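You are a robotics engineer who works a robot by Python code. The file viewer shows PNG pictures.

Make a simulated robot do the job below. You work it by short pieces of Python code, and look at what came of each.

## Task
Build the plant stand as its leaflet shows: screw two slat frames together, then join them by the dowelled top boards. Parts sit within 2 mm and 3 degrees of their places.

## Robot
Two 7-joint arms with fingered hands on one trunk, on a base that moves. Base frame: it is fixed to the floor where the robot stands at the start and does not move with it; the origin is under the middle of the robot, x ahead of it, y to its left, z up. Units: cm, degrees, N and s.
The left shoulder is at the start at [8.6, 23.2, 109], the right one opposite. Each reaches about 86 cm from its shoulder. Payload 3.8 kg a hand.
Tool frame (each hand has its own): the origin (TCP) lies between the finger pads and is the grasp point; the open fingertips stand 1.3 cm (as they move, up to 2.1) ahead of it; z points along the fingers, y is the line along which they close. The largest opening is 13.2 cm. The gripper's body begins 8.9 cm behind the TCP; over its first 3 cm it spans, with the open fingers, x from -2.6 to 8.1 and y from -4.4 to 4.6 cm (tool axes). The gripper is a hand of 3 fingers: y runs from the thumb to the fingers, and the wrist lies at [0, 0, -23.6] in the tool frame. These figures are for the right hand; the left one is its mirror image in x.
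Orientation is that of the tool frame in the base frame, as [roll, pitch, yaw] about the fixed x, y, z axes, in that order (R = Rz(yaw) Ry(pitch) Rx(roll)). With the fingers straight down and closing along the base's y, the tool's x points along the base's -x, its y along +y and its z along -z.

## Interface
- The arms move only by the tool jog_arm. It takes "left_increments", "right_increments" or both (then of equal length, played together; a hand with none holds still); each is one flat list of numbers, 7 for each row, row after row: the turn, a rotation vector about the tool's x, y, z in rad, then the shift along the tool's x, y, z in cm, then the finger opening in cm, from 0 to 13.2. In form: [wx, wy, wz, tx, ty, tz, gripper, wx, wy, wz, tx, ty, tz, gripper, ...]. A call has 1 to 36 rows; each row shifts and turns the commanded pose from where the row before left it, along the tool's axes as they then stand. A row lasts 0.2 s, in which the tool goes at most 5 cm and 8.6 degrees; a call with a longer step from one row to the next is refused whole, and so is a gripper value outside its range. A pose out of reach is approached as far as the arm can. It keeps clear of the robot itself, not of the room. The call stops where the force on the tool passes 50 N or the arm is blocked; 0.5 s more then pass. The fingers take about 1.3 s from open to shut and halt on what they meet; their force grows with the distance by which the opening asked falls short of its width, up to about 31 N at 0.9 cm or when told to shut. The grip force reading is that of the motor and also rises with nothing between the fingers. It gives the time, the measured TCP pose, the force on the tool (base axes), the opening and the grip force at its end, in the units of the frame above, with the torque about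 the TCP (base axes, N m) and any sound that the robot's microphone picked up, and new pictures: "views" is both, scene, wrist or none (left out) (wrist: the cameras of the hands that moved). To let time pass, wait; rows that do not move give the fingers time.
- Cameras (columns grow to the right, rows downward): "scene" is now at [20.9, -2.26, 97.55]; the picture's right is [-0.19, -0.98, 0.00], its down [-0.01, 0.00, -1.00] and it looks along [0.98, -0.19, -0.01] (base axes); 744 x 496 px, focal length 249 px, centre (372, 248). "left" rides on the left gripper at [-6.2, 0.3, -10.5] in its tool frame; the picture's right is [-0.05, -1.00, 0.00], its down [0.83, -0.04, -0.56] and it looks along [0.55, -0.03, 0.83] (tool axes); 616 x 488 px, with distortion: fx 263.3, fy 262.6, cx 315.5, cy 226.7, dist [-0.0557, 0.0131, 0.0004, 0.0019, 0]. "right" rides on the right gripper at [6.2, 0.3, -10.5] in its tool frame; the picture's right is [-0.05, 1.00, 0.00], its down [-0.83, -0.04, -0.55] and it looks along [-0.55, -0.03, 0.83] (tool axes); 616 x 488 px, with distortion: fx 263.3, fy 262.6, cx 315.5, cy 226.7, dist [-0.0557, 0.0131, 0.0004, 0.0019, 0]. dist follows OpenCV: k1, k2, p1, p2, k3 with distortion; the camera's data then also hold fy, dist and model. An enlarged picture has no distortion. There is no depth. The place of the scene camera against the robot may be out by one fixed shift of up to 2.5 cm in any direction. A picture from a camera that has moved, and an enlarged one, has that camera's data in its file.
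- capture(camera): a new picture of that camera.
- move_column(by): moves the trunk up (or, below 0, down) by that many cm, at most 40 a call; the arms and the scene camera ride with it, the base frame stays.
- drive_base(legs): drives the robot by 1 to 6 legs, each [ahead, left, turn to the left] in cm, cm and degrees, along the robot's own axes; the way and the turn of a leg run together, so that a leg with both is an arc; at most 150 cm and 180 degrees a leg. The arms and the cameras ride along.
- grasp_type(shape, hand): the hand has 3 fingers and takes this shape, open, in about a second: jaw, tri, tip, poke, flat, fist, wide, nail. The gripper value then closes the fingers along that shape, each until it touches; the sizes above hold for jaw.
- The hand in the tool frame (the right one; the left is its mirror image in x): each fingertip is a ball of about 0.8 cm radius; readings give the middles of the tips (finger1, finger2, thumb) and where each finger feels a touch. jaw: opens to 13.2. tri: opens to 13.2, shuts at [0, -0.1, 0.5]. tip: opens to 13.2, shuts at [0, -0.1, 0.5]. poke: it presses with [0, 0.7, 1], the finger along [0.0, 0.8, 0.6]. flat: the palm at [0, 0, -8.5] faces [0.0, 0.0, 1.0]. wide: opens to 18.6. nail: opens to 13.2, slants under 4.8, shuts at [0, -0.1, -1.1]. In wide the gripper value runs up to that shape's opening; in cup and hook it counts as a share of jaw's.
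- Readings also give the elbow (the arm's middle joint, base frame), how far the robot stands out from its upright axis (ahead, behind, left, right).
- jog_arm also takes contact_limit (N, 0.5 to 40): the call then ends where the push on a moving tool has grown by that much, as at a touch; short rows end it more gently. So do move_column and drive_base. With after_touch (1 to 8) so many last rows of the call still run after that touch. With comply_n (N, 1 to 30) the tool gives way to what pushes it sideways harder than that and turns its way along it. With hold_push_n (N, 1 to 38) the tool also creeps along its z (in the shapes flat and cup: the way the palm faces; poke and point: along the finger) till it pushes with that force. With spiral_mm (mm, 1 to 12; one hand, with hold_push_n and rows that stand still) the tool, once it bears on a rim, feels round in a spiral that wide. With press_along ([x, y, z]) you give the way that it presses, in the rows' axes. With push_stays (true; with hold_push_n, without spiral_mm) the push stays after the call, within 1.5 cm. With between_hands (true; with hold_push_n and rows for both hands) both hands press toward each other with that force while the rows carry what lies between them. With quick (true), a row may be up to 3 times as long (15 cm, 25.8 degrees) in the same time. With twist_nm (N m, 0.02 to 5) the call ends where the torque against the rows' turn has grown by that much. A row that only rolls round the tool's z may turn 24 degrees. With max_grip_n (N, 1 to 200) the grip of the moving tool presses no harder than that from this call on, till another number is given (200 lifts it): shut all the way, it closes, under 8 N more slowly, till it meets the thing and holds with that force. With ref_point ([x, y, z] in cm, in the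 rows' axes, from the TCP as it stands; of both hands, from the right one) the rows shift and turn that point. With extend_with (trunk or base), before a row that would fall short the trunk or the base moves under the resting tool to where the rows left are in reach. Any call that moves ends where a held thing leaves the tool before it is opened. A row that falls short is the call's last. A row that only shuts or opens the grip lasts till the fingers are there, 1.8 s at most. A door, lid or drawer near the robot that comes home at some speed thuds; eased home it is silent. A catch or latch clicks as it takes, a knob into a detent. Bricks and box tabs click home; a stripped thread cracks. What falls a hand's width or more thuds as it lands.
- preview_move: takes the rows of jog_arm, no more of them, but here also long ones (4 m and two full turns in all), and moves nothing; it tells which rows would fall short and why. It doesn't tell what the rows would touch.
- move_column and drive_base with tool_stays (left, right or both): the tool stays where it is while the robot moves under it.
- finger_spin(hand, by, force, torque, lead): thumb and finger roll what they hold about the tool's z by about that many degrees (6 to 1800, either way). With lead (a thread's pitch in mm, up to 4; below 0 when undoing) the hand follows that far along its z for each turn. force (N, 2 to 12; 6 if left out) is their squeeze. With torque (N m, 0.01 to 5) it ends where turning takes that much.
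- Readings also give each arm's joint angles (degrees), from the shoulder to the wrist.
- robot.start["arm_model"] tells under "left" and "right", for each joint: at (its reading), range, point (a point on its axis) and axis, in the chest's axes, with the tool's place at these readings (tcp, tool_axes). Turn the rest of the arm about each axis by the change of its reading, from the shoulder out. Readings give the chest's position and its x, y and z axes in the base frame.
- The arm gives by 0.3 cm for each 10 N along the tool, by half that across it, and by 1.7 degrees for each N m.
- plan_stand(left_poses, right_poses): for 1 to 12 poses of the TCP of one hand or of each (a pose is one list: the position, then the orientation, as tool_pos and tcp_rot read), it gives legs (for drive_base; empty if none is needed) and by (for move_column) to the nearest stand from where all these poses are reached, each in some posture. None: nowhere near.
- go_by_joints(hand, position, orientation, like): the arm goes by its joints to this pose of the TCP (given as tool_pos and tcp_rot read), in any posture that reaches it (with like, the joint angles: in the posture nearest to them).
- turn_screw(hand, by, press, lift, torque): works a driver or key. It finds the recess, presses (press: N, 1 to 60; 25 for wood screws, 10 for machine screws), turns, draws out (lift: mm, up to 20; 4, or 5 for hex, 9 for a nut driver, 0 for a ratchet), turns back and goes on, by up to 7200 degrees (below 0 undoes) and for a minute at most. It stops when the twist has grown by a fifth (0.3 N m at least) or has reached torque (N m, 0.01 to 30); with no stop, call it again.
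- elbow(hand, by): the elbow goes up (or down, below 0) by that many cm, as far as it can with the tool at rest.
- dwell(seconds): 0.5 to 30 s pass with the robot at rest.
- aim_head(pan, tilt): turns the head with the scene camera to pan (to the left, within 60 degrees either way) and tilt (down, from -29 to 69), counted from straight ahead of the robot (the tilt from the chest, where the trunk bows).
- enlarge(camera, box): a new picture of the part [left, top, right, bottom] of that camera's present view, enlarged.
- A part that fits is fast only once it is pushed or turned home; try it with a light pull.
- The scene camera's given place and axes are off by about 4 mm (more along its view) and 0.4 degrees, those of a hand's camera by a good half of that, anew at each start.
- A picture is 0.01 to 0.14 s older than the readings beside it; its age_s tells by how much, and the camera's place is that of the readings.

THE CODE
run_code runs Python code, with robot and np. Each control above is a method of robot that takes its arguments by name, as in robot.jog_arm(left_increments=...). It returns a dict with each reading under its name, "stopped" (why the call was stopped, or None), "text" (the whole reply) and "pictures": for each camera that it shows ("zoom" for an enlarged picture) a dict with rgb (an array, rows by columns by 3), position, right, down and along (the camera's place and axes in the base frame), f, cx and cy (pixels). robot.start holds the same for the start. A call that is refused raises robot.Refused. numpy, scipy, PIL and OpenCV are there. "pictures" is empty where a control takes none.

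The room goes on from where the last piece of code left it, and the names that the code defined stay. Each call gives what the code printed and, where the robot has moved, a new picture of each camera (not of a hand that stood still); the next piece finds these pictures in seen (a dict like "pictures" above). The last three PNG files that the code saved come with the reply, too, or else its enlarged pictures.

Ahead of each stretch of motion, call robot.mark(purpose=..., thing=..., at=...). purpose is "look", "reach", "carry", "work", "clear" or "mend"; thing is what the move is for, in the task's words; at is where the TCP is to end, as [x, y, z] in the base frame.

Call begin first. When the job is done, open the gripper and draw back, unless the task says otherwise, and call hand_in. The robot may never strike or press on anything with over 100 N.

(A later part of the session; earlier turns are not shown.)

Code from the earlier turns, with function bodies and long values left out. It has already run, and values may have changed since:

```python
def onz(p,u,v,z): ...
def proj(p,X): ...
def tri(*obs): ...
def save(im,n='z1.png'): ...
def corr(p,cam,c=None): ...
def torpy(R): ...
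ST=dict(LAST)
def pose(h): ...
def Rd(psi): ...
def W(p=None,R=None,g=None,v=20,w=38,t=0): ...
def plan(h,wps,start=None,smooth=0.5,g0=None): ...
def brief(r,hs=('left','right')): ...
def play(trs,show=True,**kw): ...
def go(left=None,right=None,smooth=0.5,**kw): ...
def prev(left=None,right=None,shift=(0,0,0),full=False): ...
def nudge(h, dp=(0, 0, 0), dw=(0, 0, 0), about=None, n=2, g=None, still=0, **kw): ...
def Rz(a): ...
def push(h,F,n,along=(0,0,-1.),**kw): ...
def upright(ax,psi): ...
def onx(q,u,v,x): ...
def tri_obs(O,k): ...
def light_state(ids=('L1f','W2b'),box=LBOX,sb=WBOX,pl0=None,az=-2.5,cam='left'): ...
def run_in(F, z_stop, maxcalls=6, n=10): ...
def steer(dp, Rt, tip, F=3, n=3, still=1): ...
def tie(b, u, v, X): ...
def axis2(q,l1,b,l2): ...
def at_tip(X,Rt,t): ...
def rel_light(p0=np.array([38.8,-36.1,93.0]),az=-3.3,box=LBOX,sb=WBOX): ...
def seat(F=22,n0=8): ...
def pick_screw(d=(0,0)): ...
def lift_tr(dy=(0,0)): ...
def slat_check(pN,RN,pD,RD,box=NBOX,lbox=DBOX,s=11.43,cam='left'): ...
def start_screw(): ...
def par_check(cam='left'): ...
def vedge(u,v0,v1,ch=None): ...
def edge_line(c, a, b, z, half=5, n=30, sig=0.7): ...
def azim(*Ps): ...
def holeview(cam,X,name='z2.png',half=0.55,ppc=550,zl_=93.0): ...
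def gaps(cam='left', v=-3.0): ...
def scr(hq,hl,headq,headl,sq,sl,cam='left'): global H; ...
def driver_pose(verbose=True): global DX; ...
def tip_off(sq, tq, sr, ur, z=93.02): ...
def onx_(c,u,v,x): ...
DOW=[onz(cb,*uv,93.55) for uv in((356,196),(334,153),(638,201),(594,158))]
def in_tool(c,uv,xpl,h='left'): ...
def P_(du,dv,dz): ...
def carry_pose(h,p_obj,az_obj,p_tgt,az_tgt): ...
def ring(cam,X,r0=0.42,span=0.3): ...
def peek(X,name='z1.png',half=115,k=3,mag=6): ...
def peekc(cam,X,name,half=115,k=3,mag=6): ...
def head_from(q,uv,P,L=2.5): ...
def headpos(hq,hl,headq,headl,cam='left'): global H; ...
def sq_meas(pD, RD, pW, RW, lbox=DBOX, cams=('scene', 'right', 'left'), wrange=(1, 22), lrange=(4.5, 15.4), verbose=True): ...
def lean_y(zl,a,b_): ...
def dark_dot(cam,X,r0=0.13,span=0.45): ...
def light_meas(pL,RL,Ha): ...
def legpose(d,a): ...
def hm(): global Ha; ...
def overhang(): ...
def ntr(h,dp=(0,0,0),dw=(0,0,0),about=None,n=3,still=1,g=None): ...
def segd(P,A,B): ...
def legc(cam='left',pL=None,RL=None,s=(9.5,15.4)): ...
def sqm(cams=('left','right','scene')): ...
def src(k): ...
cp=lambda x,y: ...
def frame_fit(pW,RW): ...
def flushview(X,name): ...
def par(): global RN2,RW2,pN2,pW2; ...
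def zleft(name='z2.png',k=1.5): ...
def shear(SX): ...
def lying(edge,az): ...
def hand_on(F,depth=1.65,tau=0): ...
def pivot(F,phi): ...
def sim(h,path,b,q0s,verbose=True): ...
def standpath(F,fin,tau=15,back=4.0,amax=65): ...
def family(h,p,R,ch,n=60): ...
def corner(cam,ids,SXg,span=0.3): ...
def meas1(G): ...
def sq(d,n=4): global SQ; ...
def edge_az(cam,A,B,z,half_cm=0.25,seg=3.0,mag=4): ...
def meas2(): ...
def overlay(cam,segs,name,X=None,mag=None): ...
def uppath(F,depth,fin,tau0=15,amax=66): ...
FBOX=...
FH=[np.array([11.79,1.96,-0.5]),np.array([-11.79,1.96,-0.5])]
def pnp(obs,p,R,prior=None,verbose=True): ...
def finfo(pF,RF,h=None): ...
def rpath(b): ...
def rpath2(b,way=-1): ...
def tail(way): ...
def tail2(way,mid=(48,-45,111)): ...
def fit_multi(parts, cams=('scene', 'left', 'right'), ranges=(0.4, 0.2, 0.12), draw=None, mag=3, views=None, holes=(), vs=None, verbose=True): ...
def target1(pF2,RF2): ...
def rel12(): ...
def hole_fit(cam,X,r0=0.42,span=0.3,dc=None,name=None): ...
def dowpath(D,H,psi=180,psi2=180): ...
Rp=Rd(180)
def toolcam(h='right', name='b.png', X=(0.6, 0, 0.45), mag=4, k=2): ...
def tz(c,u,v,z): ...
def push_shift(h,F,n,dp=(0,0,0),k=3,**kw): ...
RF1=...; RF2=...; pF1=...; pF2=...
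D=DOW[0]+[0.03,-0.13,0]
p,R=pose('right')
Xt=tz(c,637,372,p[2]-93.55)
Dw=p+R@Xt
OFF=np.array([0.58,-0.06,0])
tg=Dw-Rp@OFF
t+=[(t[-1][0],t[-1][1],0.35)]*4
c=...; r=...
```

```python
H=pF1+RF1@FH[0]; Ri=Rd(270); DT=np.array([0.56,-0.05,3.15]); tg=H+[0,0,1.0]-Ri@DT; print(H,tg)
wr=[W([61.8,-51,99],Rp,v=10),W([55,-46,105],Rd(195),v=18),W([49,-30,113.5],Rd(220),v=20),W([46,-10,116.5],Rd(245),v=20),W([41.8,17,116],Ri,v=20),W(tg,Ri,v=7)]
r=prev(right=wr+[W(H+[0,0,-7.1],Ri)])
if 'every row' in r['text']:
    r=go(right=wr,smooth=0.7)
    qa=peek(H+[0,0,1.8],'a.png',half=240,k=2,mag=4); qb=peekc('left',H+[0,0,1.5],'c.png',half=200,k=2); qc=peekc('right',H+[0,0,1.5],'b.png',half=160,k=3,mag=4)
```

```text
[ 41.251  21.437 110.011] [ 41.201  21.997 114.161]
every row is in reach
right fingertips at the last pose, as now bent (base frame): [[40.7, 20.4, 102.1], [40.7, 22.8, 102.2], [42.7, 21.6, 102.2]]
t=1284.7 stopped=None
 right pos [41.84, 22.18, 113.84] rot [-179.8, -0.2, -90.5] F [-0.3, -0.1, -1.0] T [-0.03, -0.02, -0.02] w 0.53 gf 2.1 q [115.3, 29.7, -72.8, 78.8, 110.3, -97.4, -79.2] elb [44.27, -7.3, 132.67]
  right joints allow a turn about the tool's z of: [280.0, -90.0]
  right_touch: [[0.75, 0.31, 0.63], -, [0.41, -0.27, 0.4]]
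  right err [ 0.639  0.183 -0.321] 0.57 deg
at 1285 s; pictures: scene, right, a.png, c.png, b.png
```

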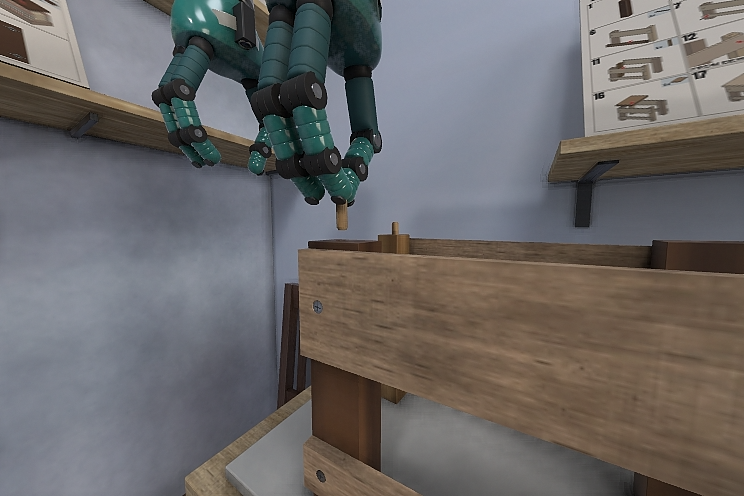

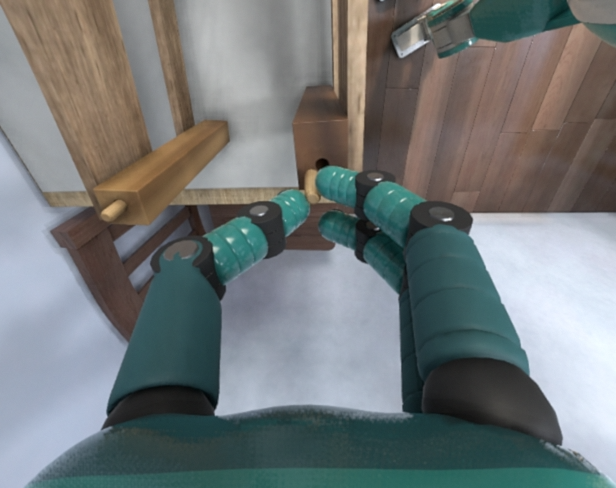

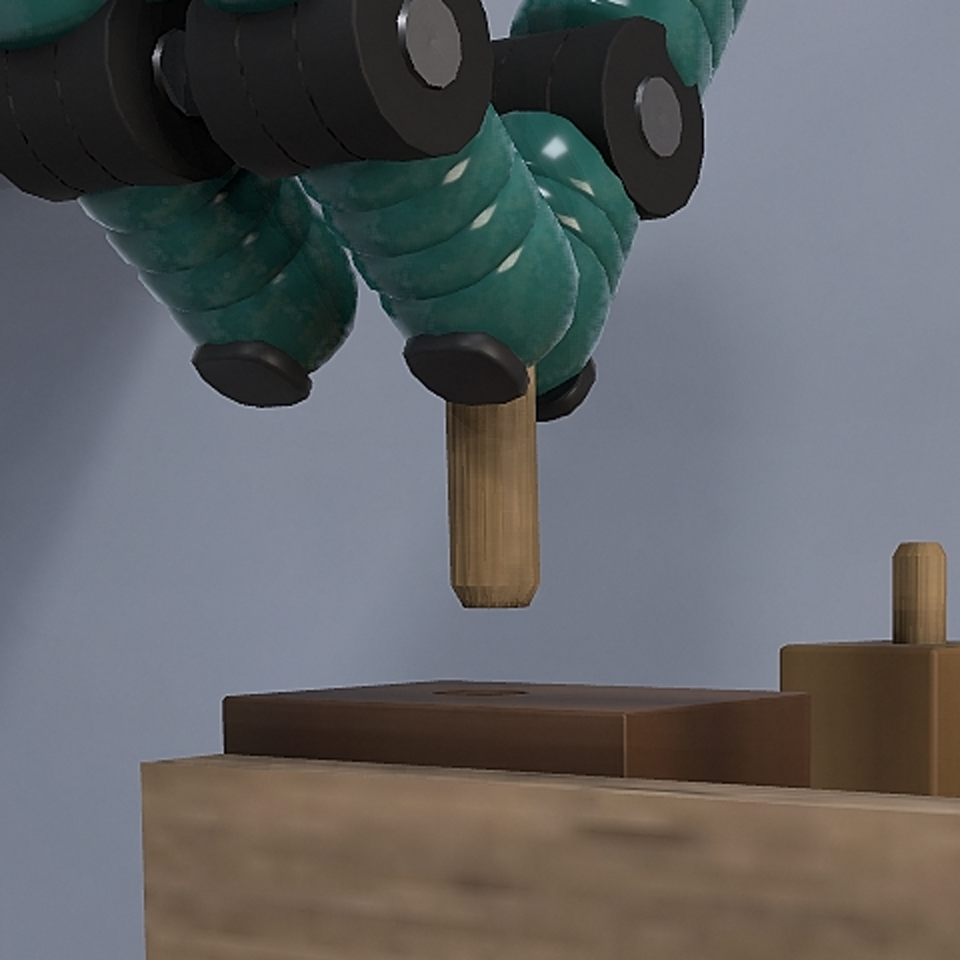

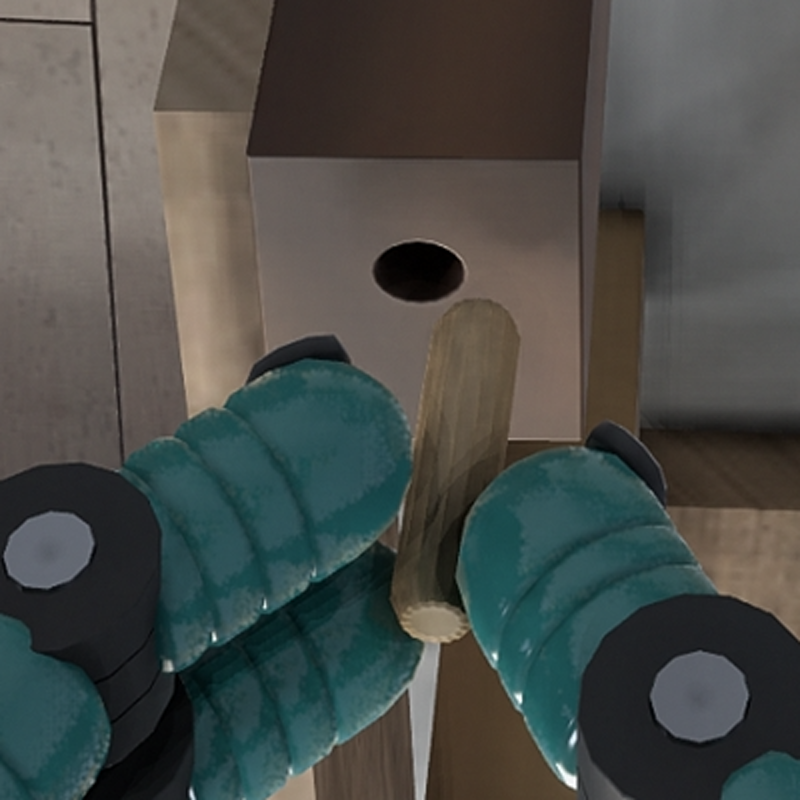

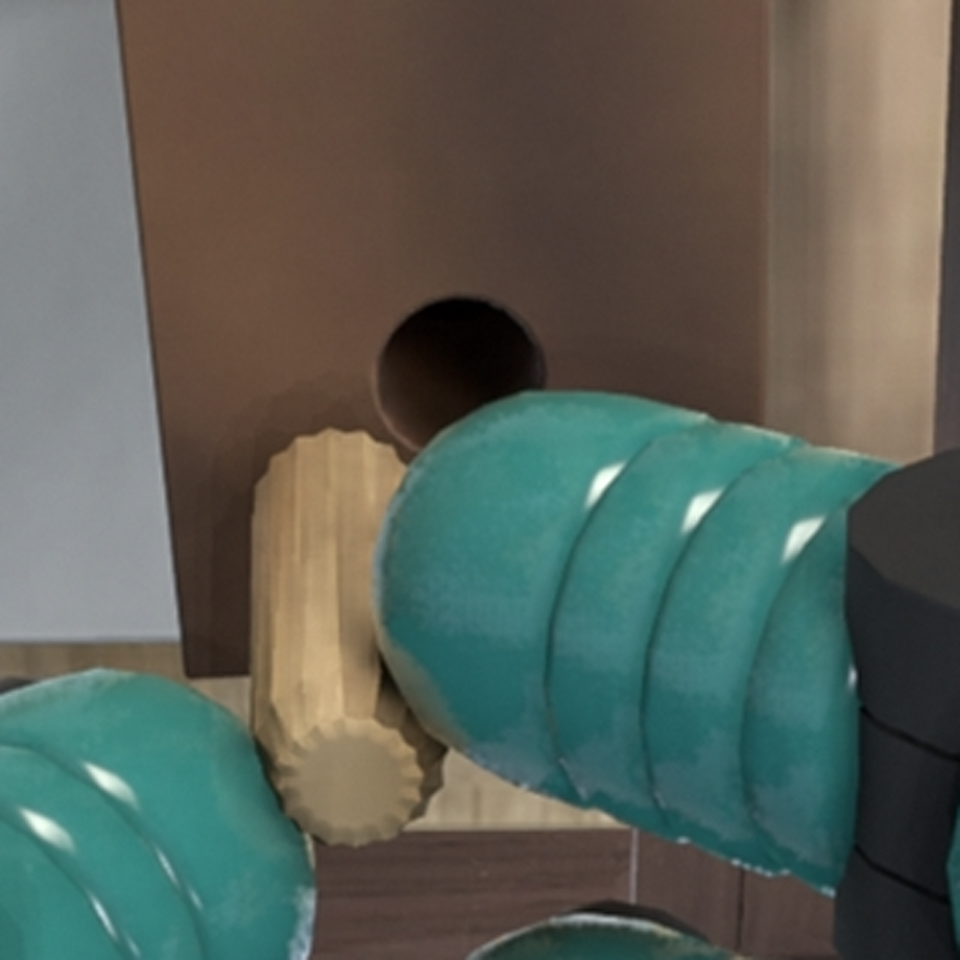

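```python
cL=corr(qb,'left'); cR=corr(qc,'right')
Hh,e=tri((qa,481,692),(cL,419,271),(cR,460,377)); print('hole',Hh,e)
Sh,e=tri((qa,495,587),(cL,476,330),(cR,337,506)); print('shoulder',Sh,e)
Tp,e=tri((cL,435,622),(cR,350,782)); print('top',Tp,e)
for nm,cc,uh,us,ut in(('left',cL,(419,271),(476,330),(435,622)),('right',cR,(460,377),(337,506),(350,782))):
    print(nm,(onz(cc,*us,Sh[2])-onz(cc,*uh,Hh[2])).round(2),(onz(cc,*ut,Sh[2]+2.83)-onz(cc,*us,Sh[2])).round(2))
print(proj(qa,Sh),proj(qa,Sh+[0,0,1.6]))
```

```text
hole [ 41.291  21.471 110.056] [0.049, 0.055, 0.045]
shoulder [ 41.89   21.746 110.946] [0.043, 0.044, 0.044]
top [ 41.794  21.694 113.829] [0.035, 0.035]
left [0.6  0.29 0.89] [-0.11 -0.07  2.83]
right [0.6  0.26 0.89] [-0.1  -0.02  2.83]
[[498.315 583.639]] [[496.613 402.688]]
at 1285 s; pictures: none, as the robot has not moved
```

```python
r=nudge('right',(-0.60,-0.28,-0.42),dw=(-0.9,2.0,0),about=Sh,n=4,still=1)
qa=peek(Hh+[0,0,1.0],'a.png',half=160,k=2,mag=5); qb=peekc('left',Hh+[0,0,1.0],'c.png',half=160,k=2); qc=peekc('right',Hh+[0,0,1.0],'b.png',half=160,k=2,mag=4)
```

```text
t=1285.9 stopped=None
 right pos [41.33, 21.92, 113.32] rot [177.8, -0.9, -90.6] F [0.9, -0.2, -0.2] T [-0.01, -0.02, 0.01] w 0.53 gf 2.5 q [114.3, 29.4, -72.4, 78.4, 111.5, -97.9, -79.3] elb [44.56, -7.2, 131.98]
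  right joints allow a turn about the tool's z of: [280.0, -90.0]
  right_touch: [[0.74, 0.33, 0.56], -, [0.43, -0.23, 0.49]]
  right err [-0.011 -0.025 -0.093] 0.48 deg
at 1286 s; pictures: scene, right, a.png, c.png, b.png
```

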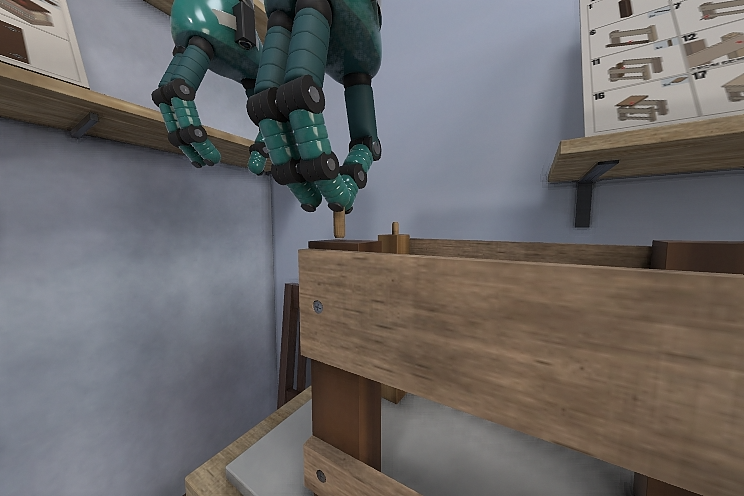

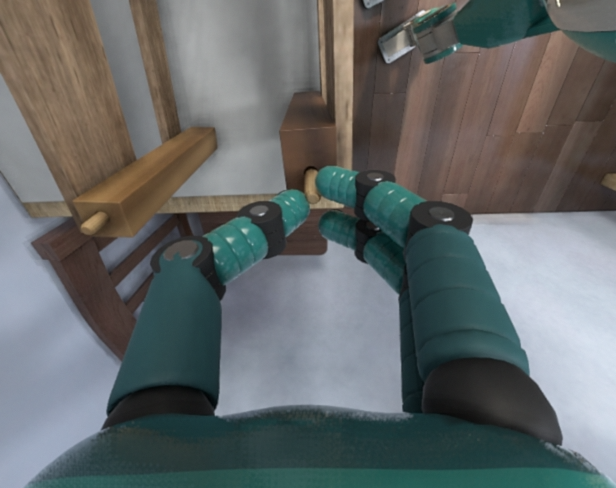

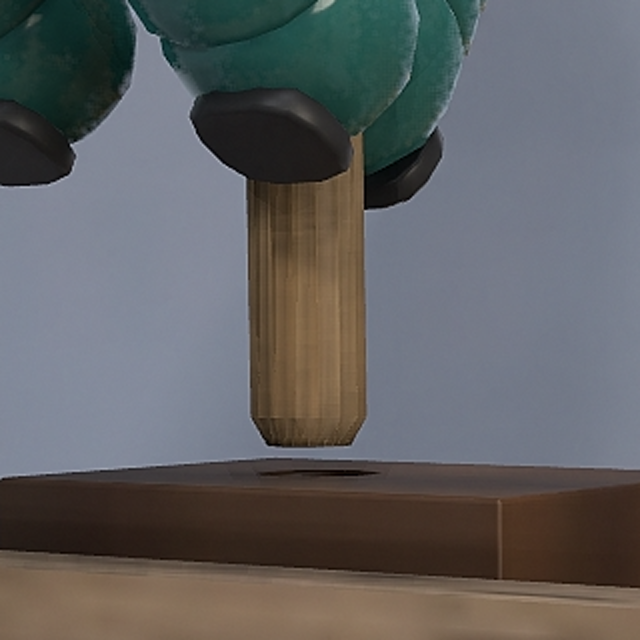

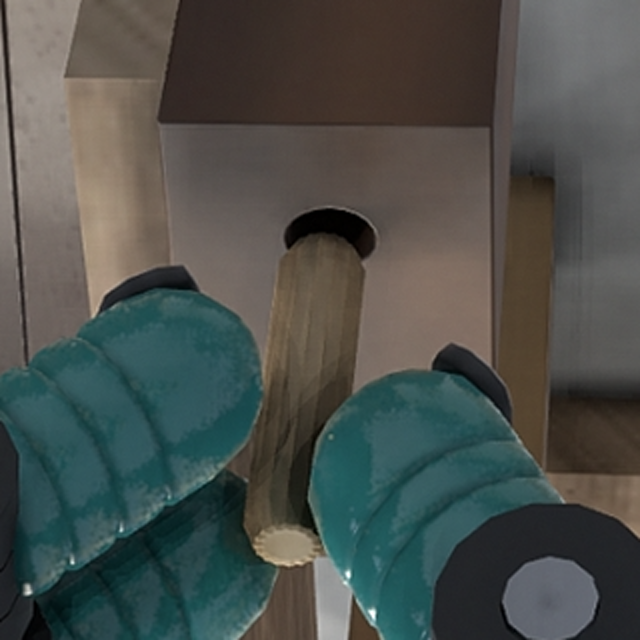

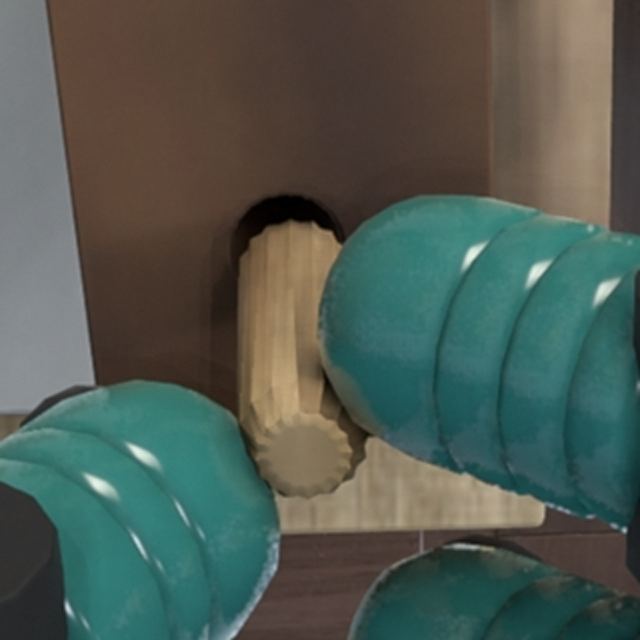

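```python
robot.mark(purpose='work',thing='dowel',at=[41.3,21.45,103.0])
p,R=pose('right'); tr=[(p,R,0.35)]+[(p+[0.04,-0.04,-z],R,0.35) for z in(0.1,0.3,0.5,0.7,0.9,1.0,1.0,1.0)]
r=play({'right':tr}); print(r.get('right_mean force'))
qa=peek(Hh+[0,0,1.3],'a.png',half=200,k=2,mag=4); qb=peekc('left',Hh+[0,0,1.0],'c.png',half=160,k=2); qc=peekc('right',Hh+[0,0,1.0],'b.png',half=160,k=2,mag=4)
```

```text
t=1287.6 stopped=None
 right pos [41.34, 21.93, 112.38] rot [177.8, -1.0, -90.6] F [0.8, -1.1, 0.2] T [-0.05, 0.01, 0.02] w 0.53 gf 2.2 q [113.4, 29.4, -72.7, 79.2, 110.8, -97.1, -79.0] elb [44.28, -6.88, 131.55]
  right joints allow a turn about the tool's z of: [280.0, -90.0]
  right_touch: [[0.75, 0.31, 0.53], -, [0.42, -0.31, 0.41]]
  right err [-0.03  0.05  0.06] 0.10 deg
[-0.15, -0.04, 0.29]
at 1288 s; pictures: scene, right, a.png, c.png, b.png
```

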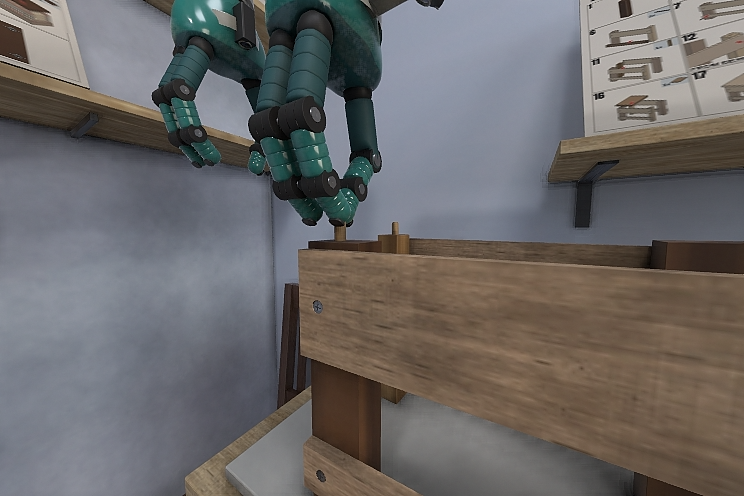

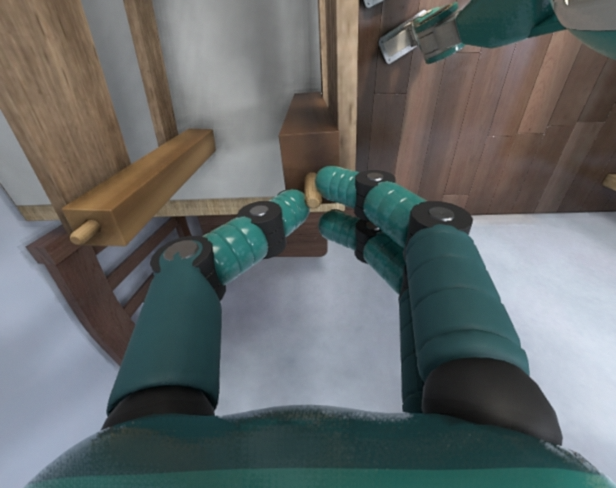

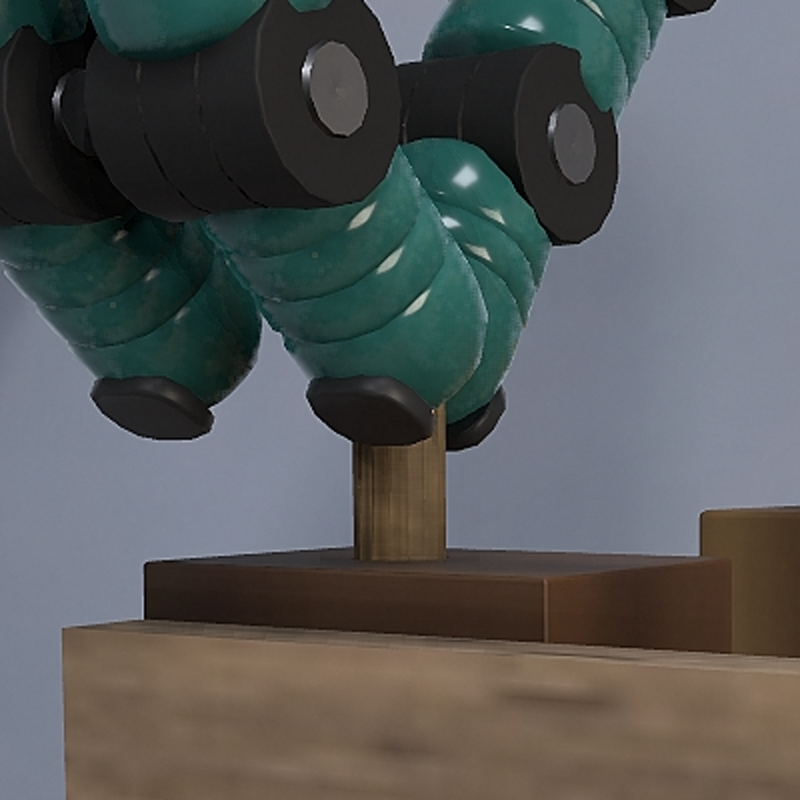

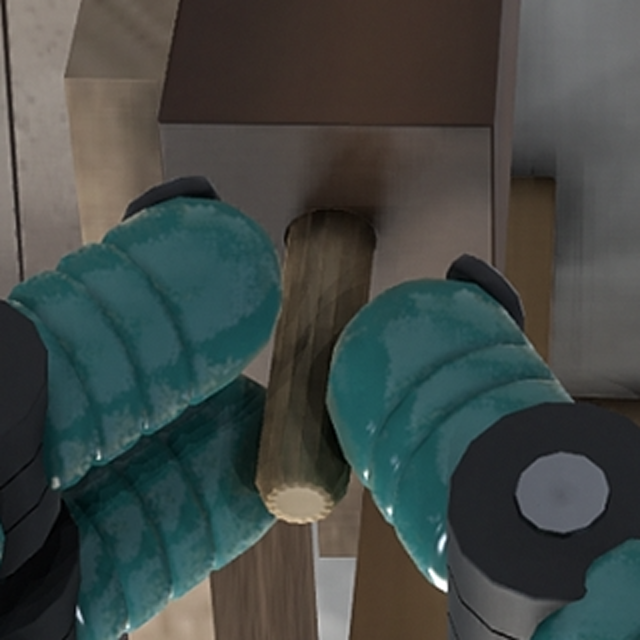

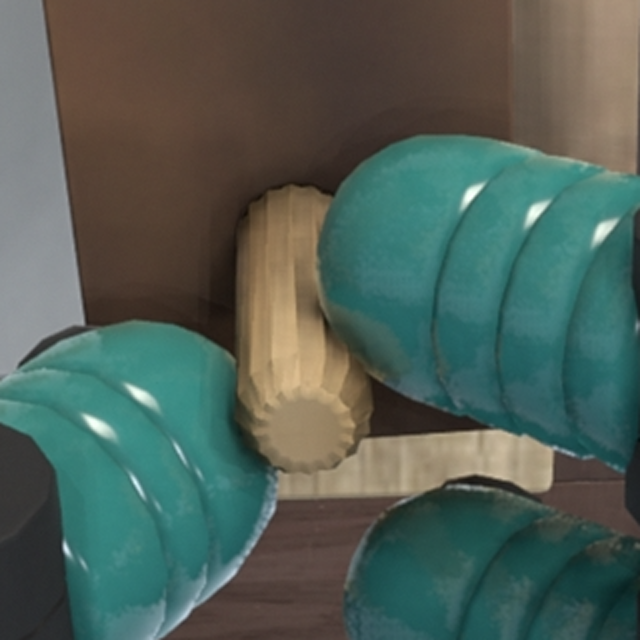

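```python
p,R=pose('right'); c0=np.array([Hh[0],Hh[1],0])
r=go(right=[W(p+[0,0,0.1],R,2.2,t=0.5),W(p+[0,-0.1,0.1],R,9.0,t=0.8),W(c0+[0,0,110.5],Ri,9.0,v=6),W(c0+[0,0,105.3],Ri,9.0,v=8)],smooth=0.3,max_grip_n=200)
qa=peek(Hh+[0,0,2.5],'a.png',half=240,k=2,mag=2.5); qb=peekc('left',Hh+[0,0,2.0],'c.png',half=240,k=2,mag=4)
```

```text
t=1293.0 stopped=None
 right pos [41.29, 21.5, 105.3] rot [-179.9, 0.2, -89.8] F [0.4, 0.0, 0.3] T [0.0, -0.03, -0.02] w 8.71 gf 0.0 q [107.6, 30.3, -76.4, 88.3, 104.2, -89.3, -75.3] elb [46.24, -8.04, 128.41]
  right joints allow a turn about the tool's z of: [280.0, -90.0]
  right err [-0.001  0.029  0.   ] 0.30 deg
at 1293 s; pictures: scene, right, a.png, c.png
```

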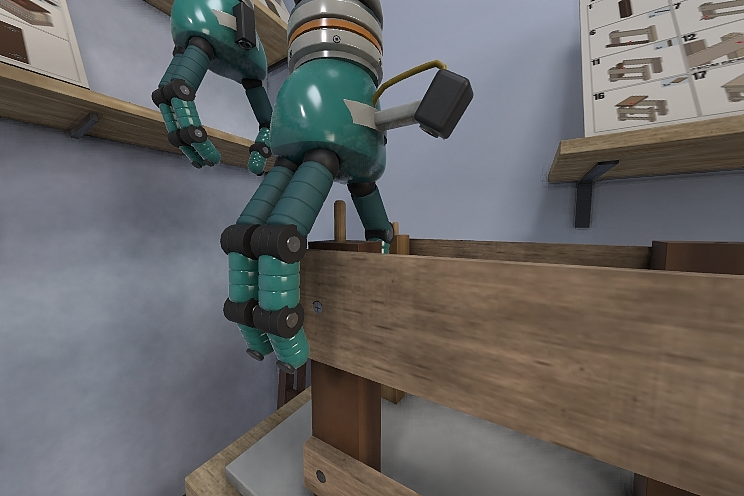

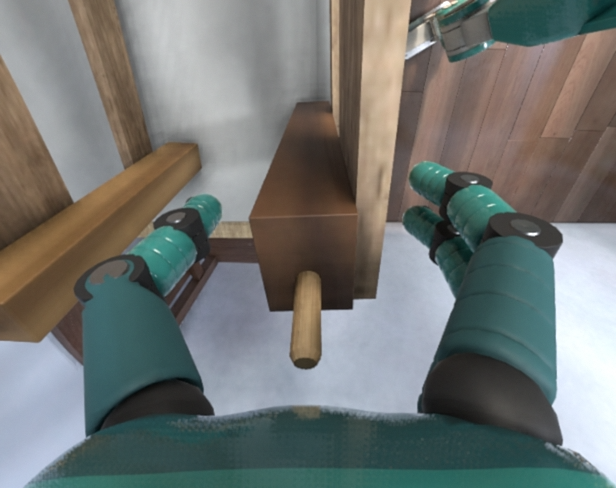

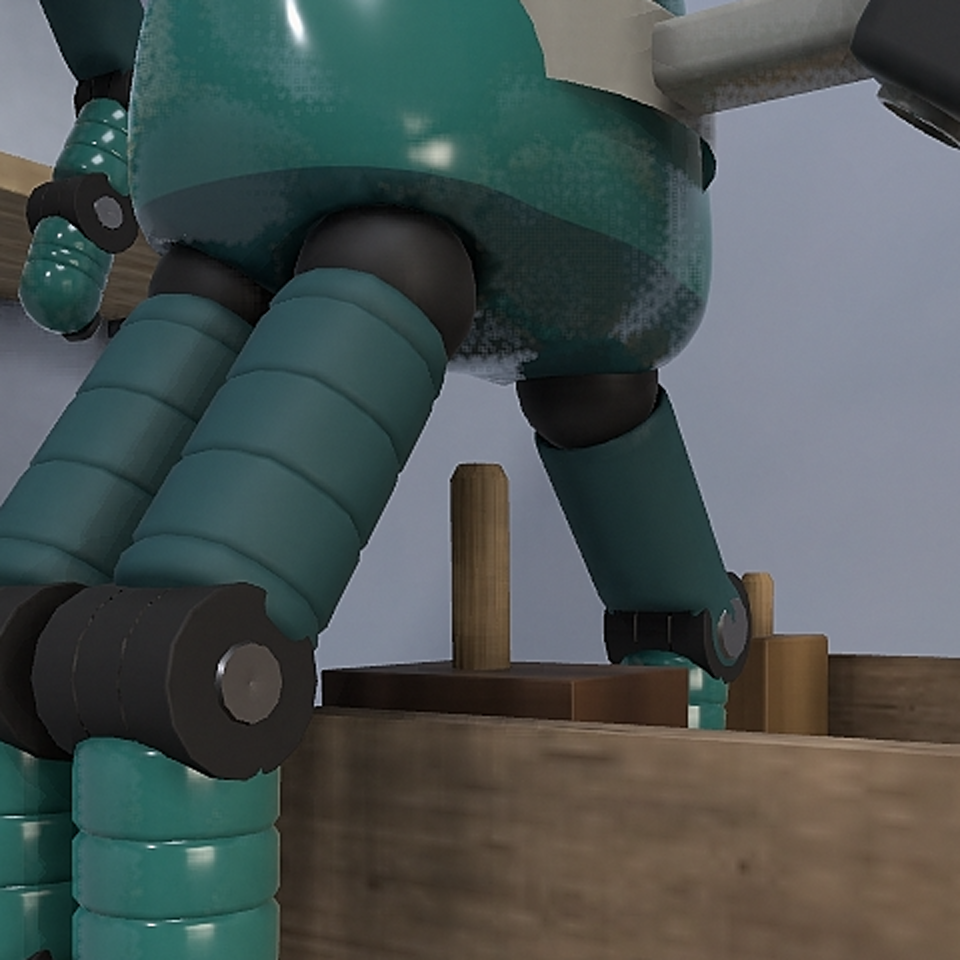

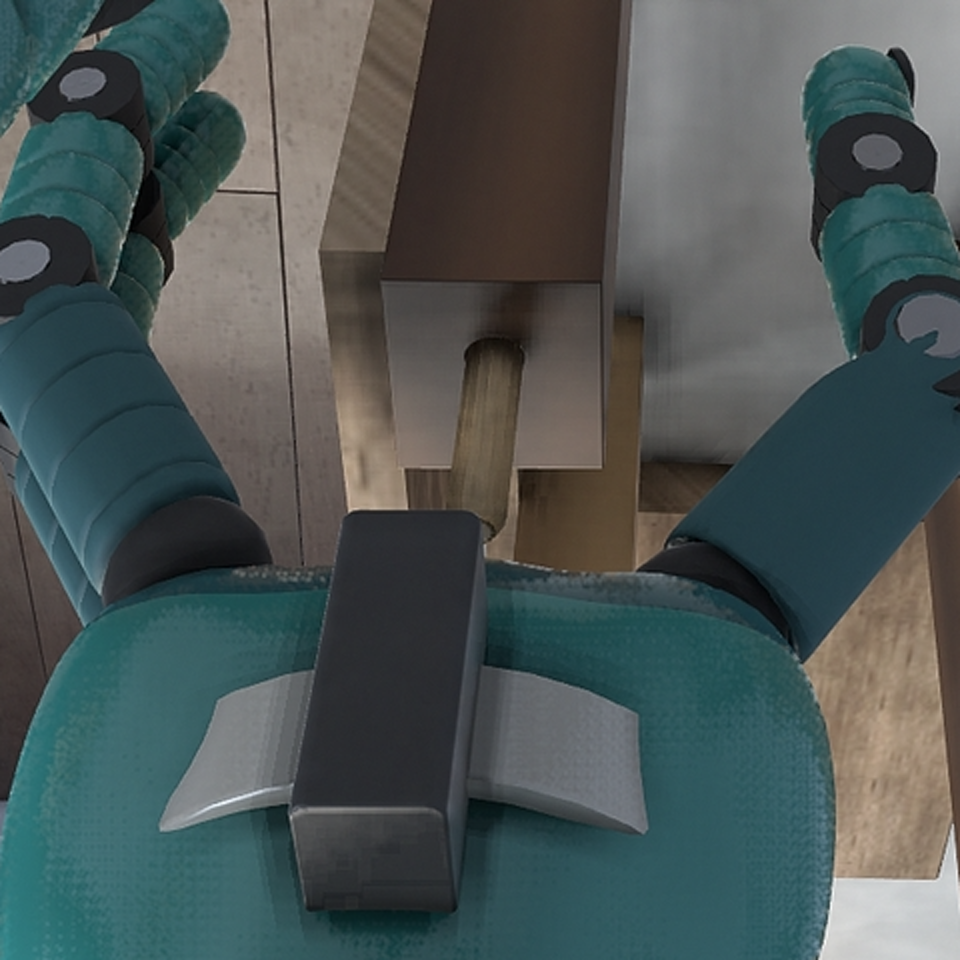

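```python
r=push('right',15,10); brief(r,('right',))
qa=peek(Hh+[0,0,1.5],'a.png',half=200,k=2,mag=3)
```

```text
t=1295.1 stopped=None
 right pos [41.18, 21.57, 102.89] rot [-179.8, 0.4, -89.7] F [0.6, 0.1, 14.8] T [-0.06, 0.02, 0.04] w 8.71 gf 0.0 q [105.3, 29.7, -77.3, 89.3, 101.9, -87.4, -74.7] elb [46.38, -7.78, 127.07]
  right joints allow a turn about the tool's z of: [280.0, -90.0]
at 1295 s; pictures: scene, right, a.png
```

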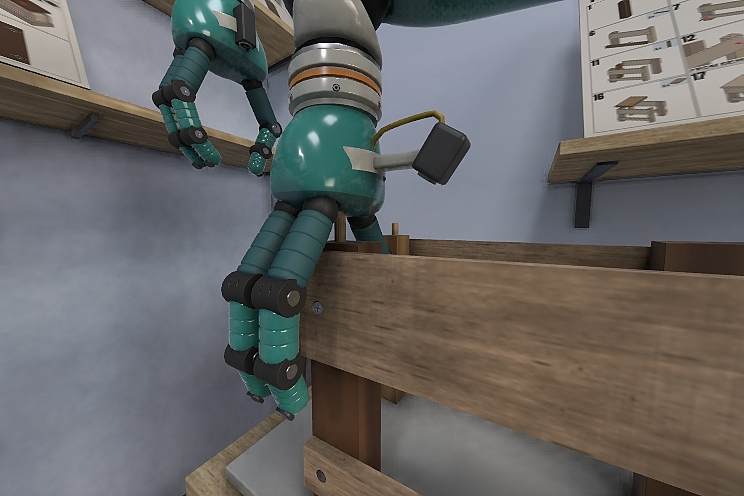

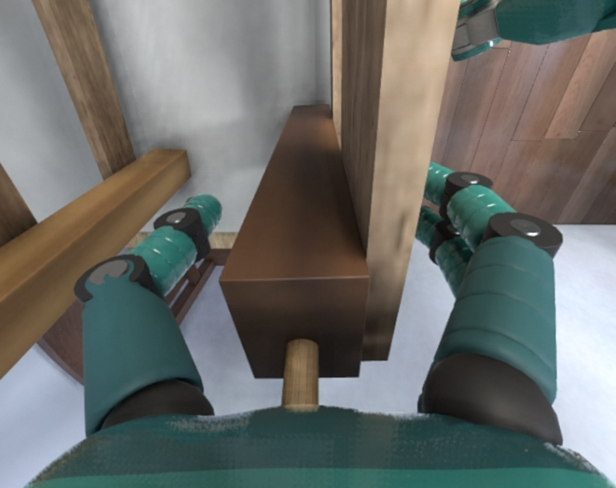

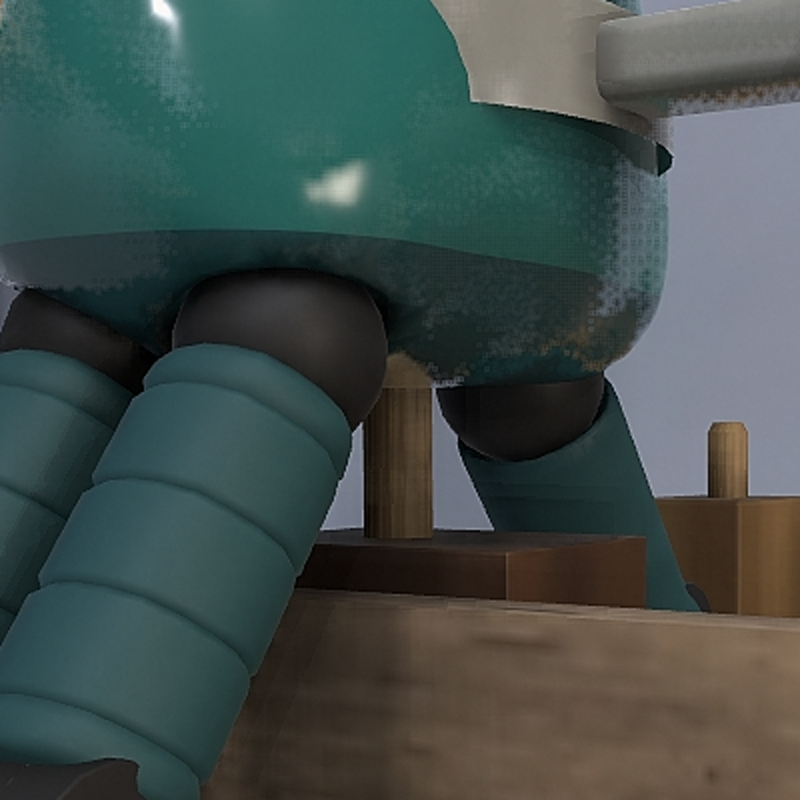

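```python
r=push('right',37,12); brief(r,('right',))
qa=peek(Hh+[0,0,1.5],'a.png',half=200,k=2,mag=3)
```

```text
t=1297.8 stopped=None
 right pos [41.13, 21.73, 101.91] rot [-179.7, 0.7, -89.6] F [1.1, -0.9, 37.2] T [-0.08, 0.01, 0.02] w 8.71 gf 0.0 q [104.3, 29.3, -77.7, 89.3, 100.5, -86.6, -74.6] elb [46.31, -7.76, 126.34]
  right joints allow a turn about the tool's z of: [280.0, -90.0]
at 1298 s; pictures: scene, right, a.png
```

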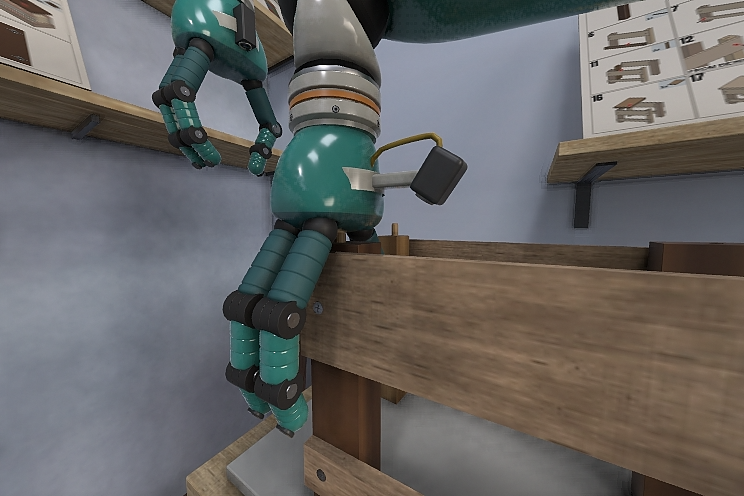

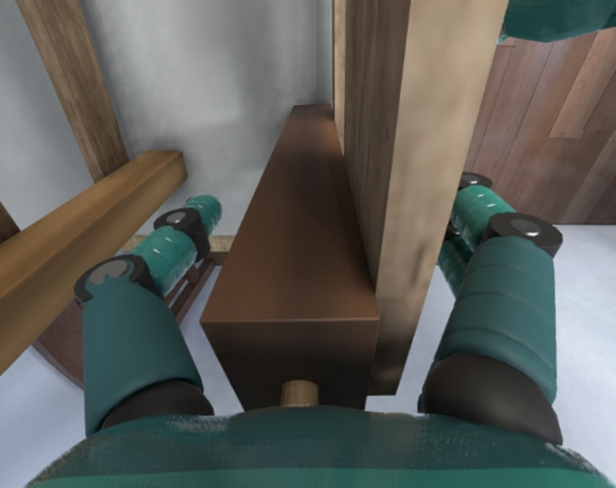

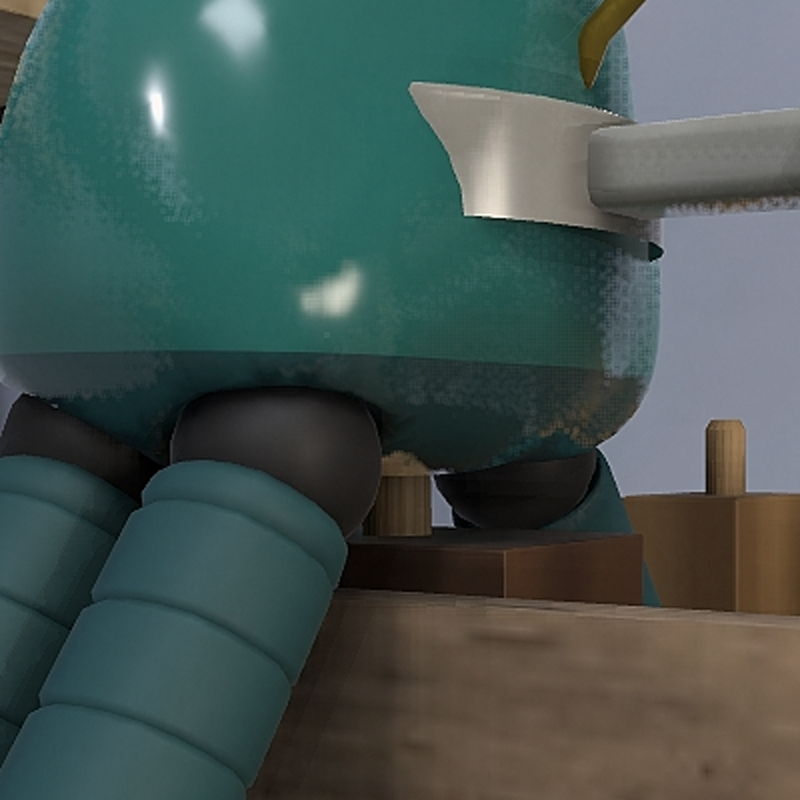

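```python
p,R=pose('right')
robot.mark(purpose='clear',thing='dowel',at=[53,12,113.5])
cF=pF2.copy(); azF=torpy(RF2)[2]%360
r=go(right=[W(p+[0.1,-0.1,3],Ri,9.0,v=5),W([41.25,21.5,114.5],Ri,9.0,v=12),W([48,15,115],Ri,4.0,v=14),W([cF[0],cF[1],112.5],Rd(azF),4.0,v=12)],smooth=0.4)
H1=pF1+RF1@FH[0]; H2=pF2+RF2@FH[1]
qa=peek(H1+[0,0,0.8],'a.png',half=130,k=3); qb=peek(H2+[0,0,0.8],'b.png',half=130,k=3)
print(qa['f']/((H1-qa['position'])@qa['along']),qb['f']/((H2-qb['position'])@qb['along']))
```

```text
t=1301.4 stopped=None
 right pos [55.28, 11.07, 110.93] rot [179.7, -0.5, -96.8] F [-0.3, 0.0, 0.0] T [0.0, 0.0, 0.01] w 3.88 gf 0.0 q [104.8, 46.6, -72.7, 79.5, 104.4, -99.3, -92.0] elb [48.31, -17.11, 129.2]
  right joints allow a turn about the tool's z of: [290.0, -80.0]
  right err [ 0.092 -0.262 -1.57 ] 0.59 deg
260.4708205162614 150.9964894780445
at 1301 s; pictures: scene, right, left, a.png, b.png
```

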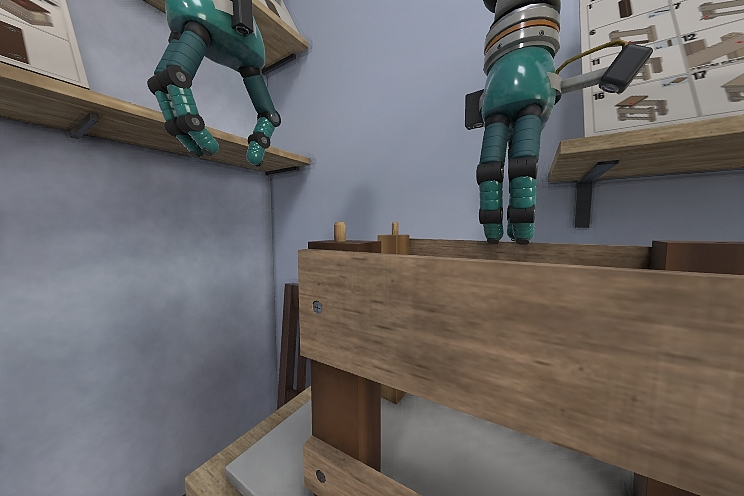

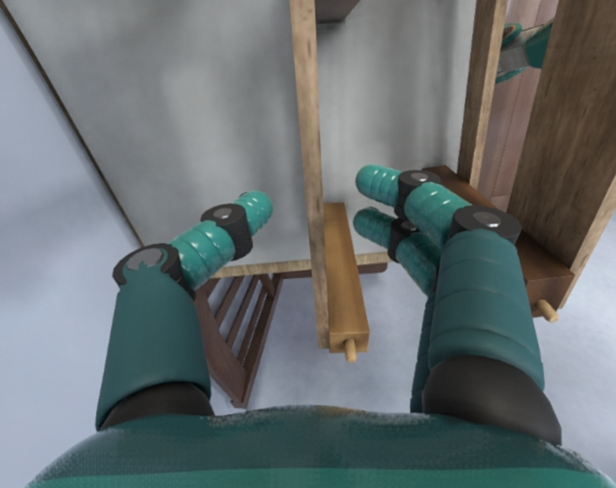

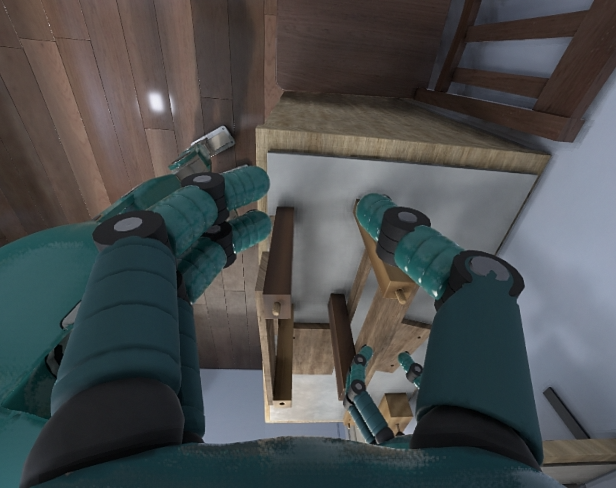

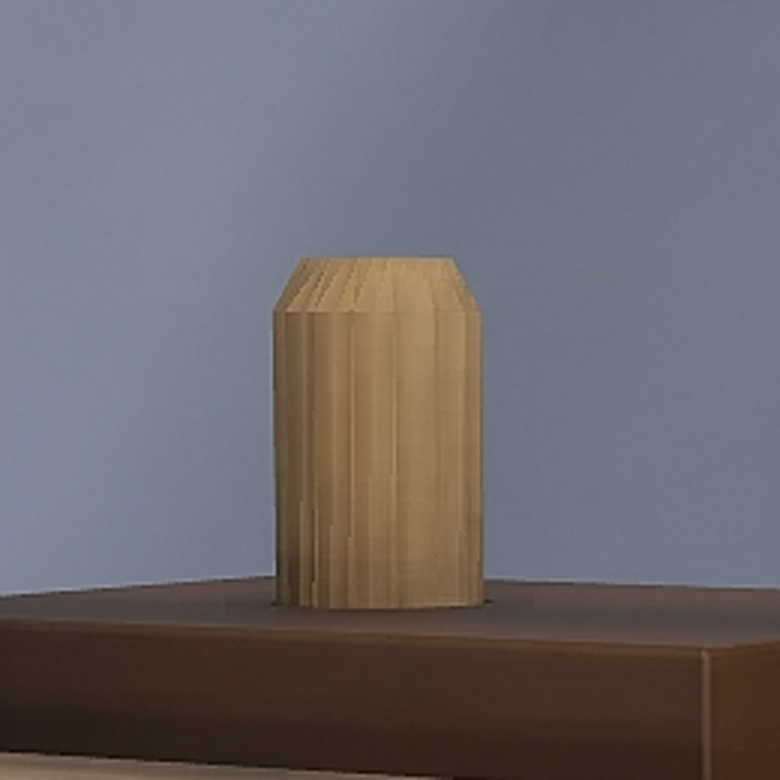

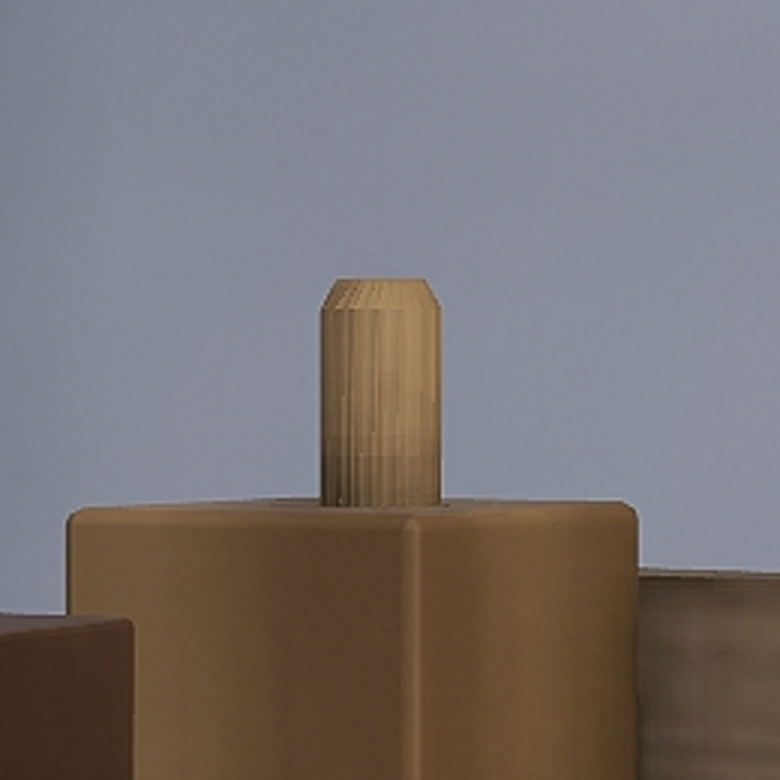

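```python
old=(pF1.copy(),RF1.copy(),pF2.copy(),RF2.copy())
(pF1,RF1),(pF2,RF2)=fit_multi([[FBOX,pF1,RF1,(.4,.4,.1,.2,.2,1)],[FBOX,pF2,RF2,(.4,.4,.1,.2,.2,1)]],ranges=(0.3,0.2,0.12))
print([(pF1+RF1@f-old[0]-old[1]@f).round(2) for f in FH],[(pF2+RF2@f-old[2]-old[3]@f).round(2) for f in FH]); finfo(pF1,RF1); finfo(pF2,RF2)
print(ST['left_tool_pos'])
save(robot.capture(camera='left')['pictures']['left']['rgb'],'a.png')
```

```text
{('scene', 0): (203, 0.009), ('scene', 1): (140, 0.026), ('left', 0): (358, 0.017), ('left', 1): (335, 0.022), ('right', 0): (205, 0.017), ('right', 1): (277, 0.014)} view corr [[0.02, 0.03, 0.01, 0.02, -0.03, 0.02], [0.06, -0.2, -0.13, -0.13, -0.08, 0.02], [0.06, -0.09, -0.21, -0.09, 0.1, 0.05]]
[array([-0.05, -0.  ,  0.  ]), array([-0.04, -0.  ,  0.  ])] [array([ 0.02,  0.02, -0.  ]), array([-0.01,  0.02, -0.01])]
feet [array([39.7 , 22.99, 90.12]), array([42.7 , 22.98, 90.11]), array([39.65, -3.69, 90.12]), array([42.65, -3.7 , 90.12])]
holes [array([ 41.2 ,  21.44, 110.02]), array([ 41.16,  -2.14, 110.02])]
feet [array([53.12, -1.91, 90.15]), array([50.14, -1.57, 90.16]), array([56.19, 24.59, 90.05]), array([53.21, 24.93, 90.06])]
holes [array([ 51.89,  -0.13, 110.05]), array([ 54.6 ,  23.29, 109.96])]
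[44.38, 38.22, 119.56]
at 1301 s; pictures: a.png
```

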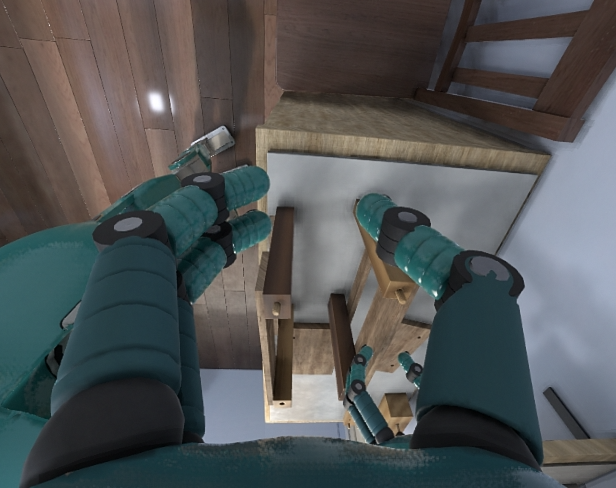

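```python
def target2(pF1,RF1):
    az=np.degrees(np.arctan2(RF1[1,0],RF1[0,0]))+180
    Rt=Rd(az); c1=pF1+RF1@[0,1.96,10]; c1[2]=0
    pt=c1-(13.0+1.96)*Rt[:,1]; pt[2]=pF1[2]
    return pt,Rt
pT,RT=target2(pF1,RF1); print(pT,torpy(RT))
Rg=Rd(torpy(RF2)[2]); Pg=pF2+Rg@[-0.0,-0.1,1.8]
robot.mark(purpose='mend',thing='second slat frame',at=[56.2,9.6,107.7])
tr=plan('right',[W(Pg+[0,0,1.5],Rg,3.2,v=5),W(Pg,Rg,2.4,v=4)],smooth=0.3)
r=play({'right':tr})
c=toolcam(X=(0,0,0.4),mag=2,k=1)
```

```text
[ 56.135   9.618 109.518] [180.      0.    -90.104]
t=1302.9 stopped=None
 right pos [55.3, 11.47, 107.71] rot [-179.8, -0.4, -96.7] F [0.0, 0.6, -0.8] T [0.01, 0.02, -0.03] w 2.34 gf 0.0 q [102.7, 46.6, -74.8, 82.0, 102.8, -95.1, -90.9] elb [48.55, -17.05, 128.23]
  right joints allow a turn about the tool's z of: [270.0, -80.0]
  right err [0.012 0.13  0.013] 0.46 deg
at 1303 s; pictures: scene, right, b.png
```

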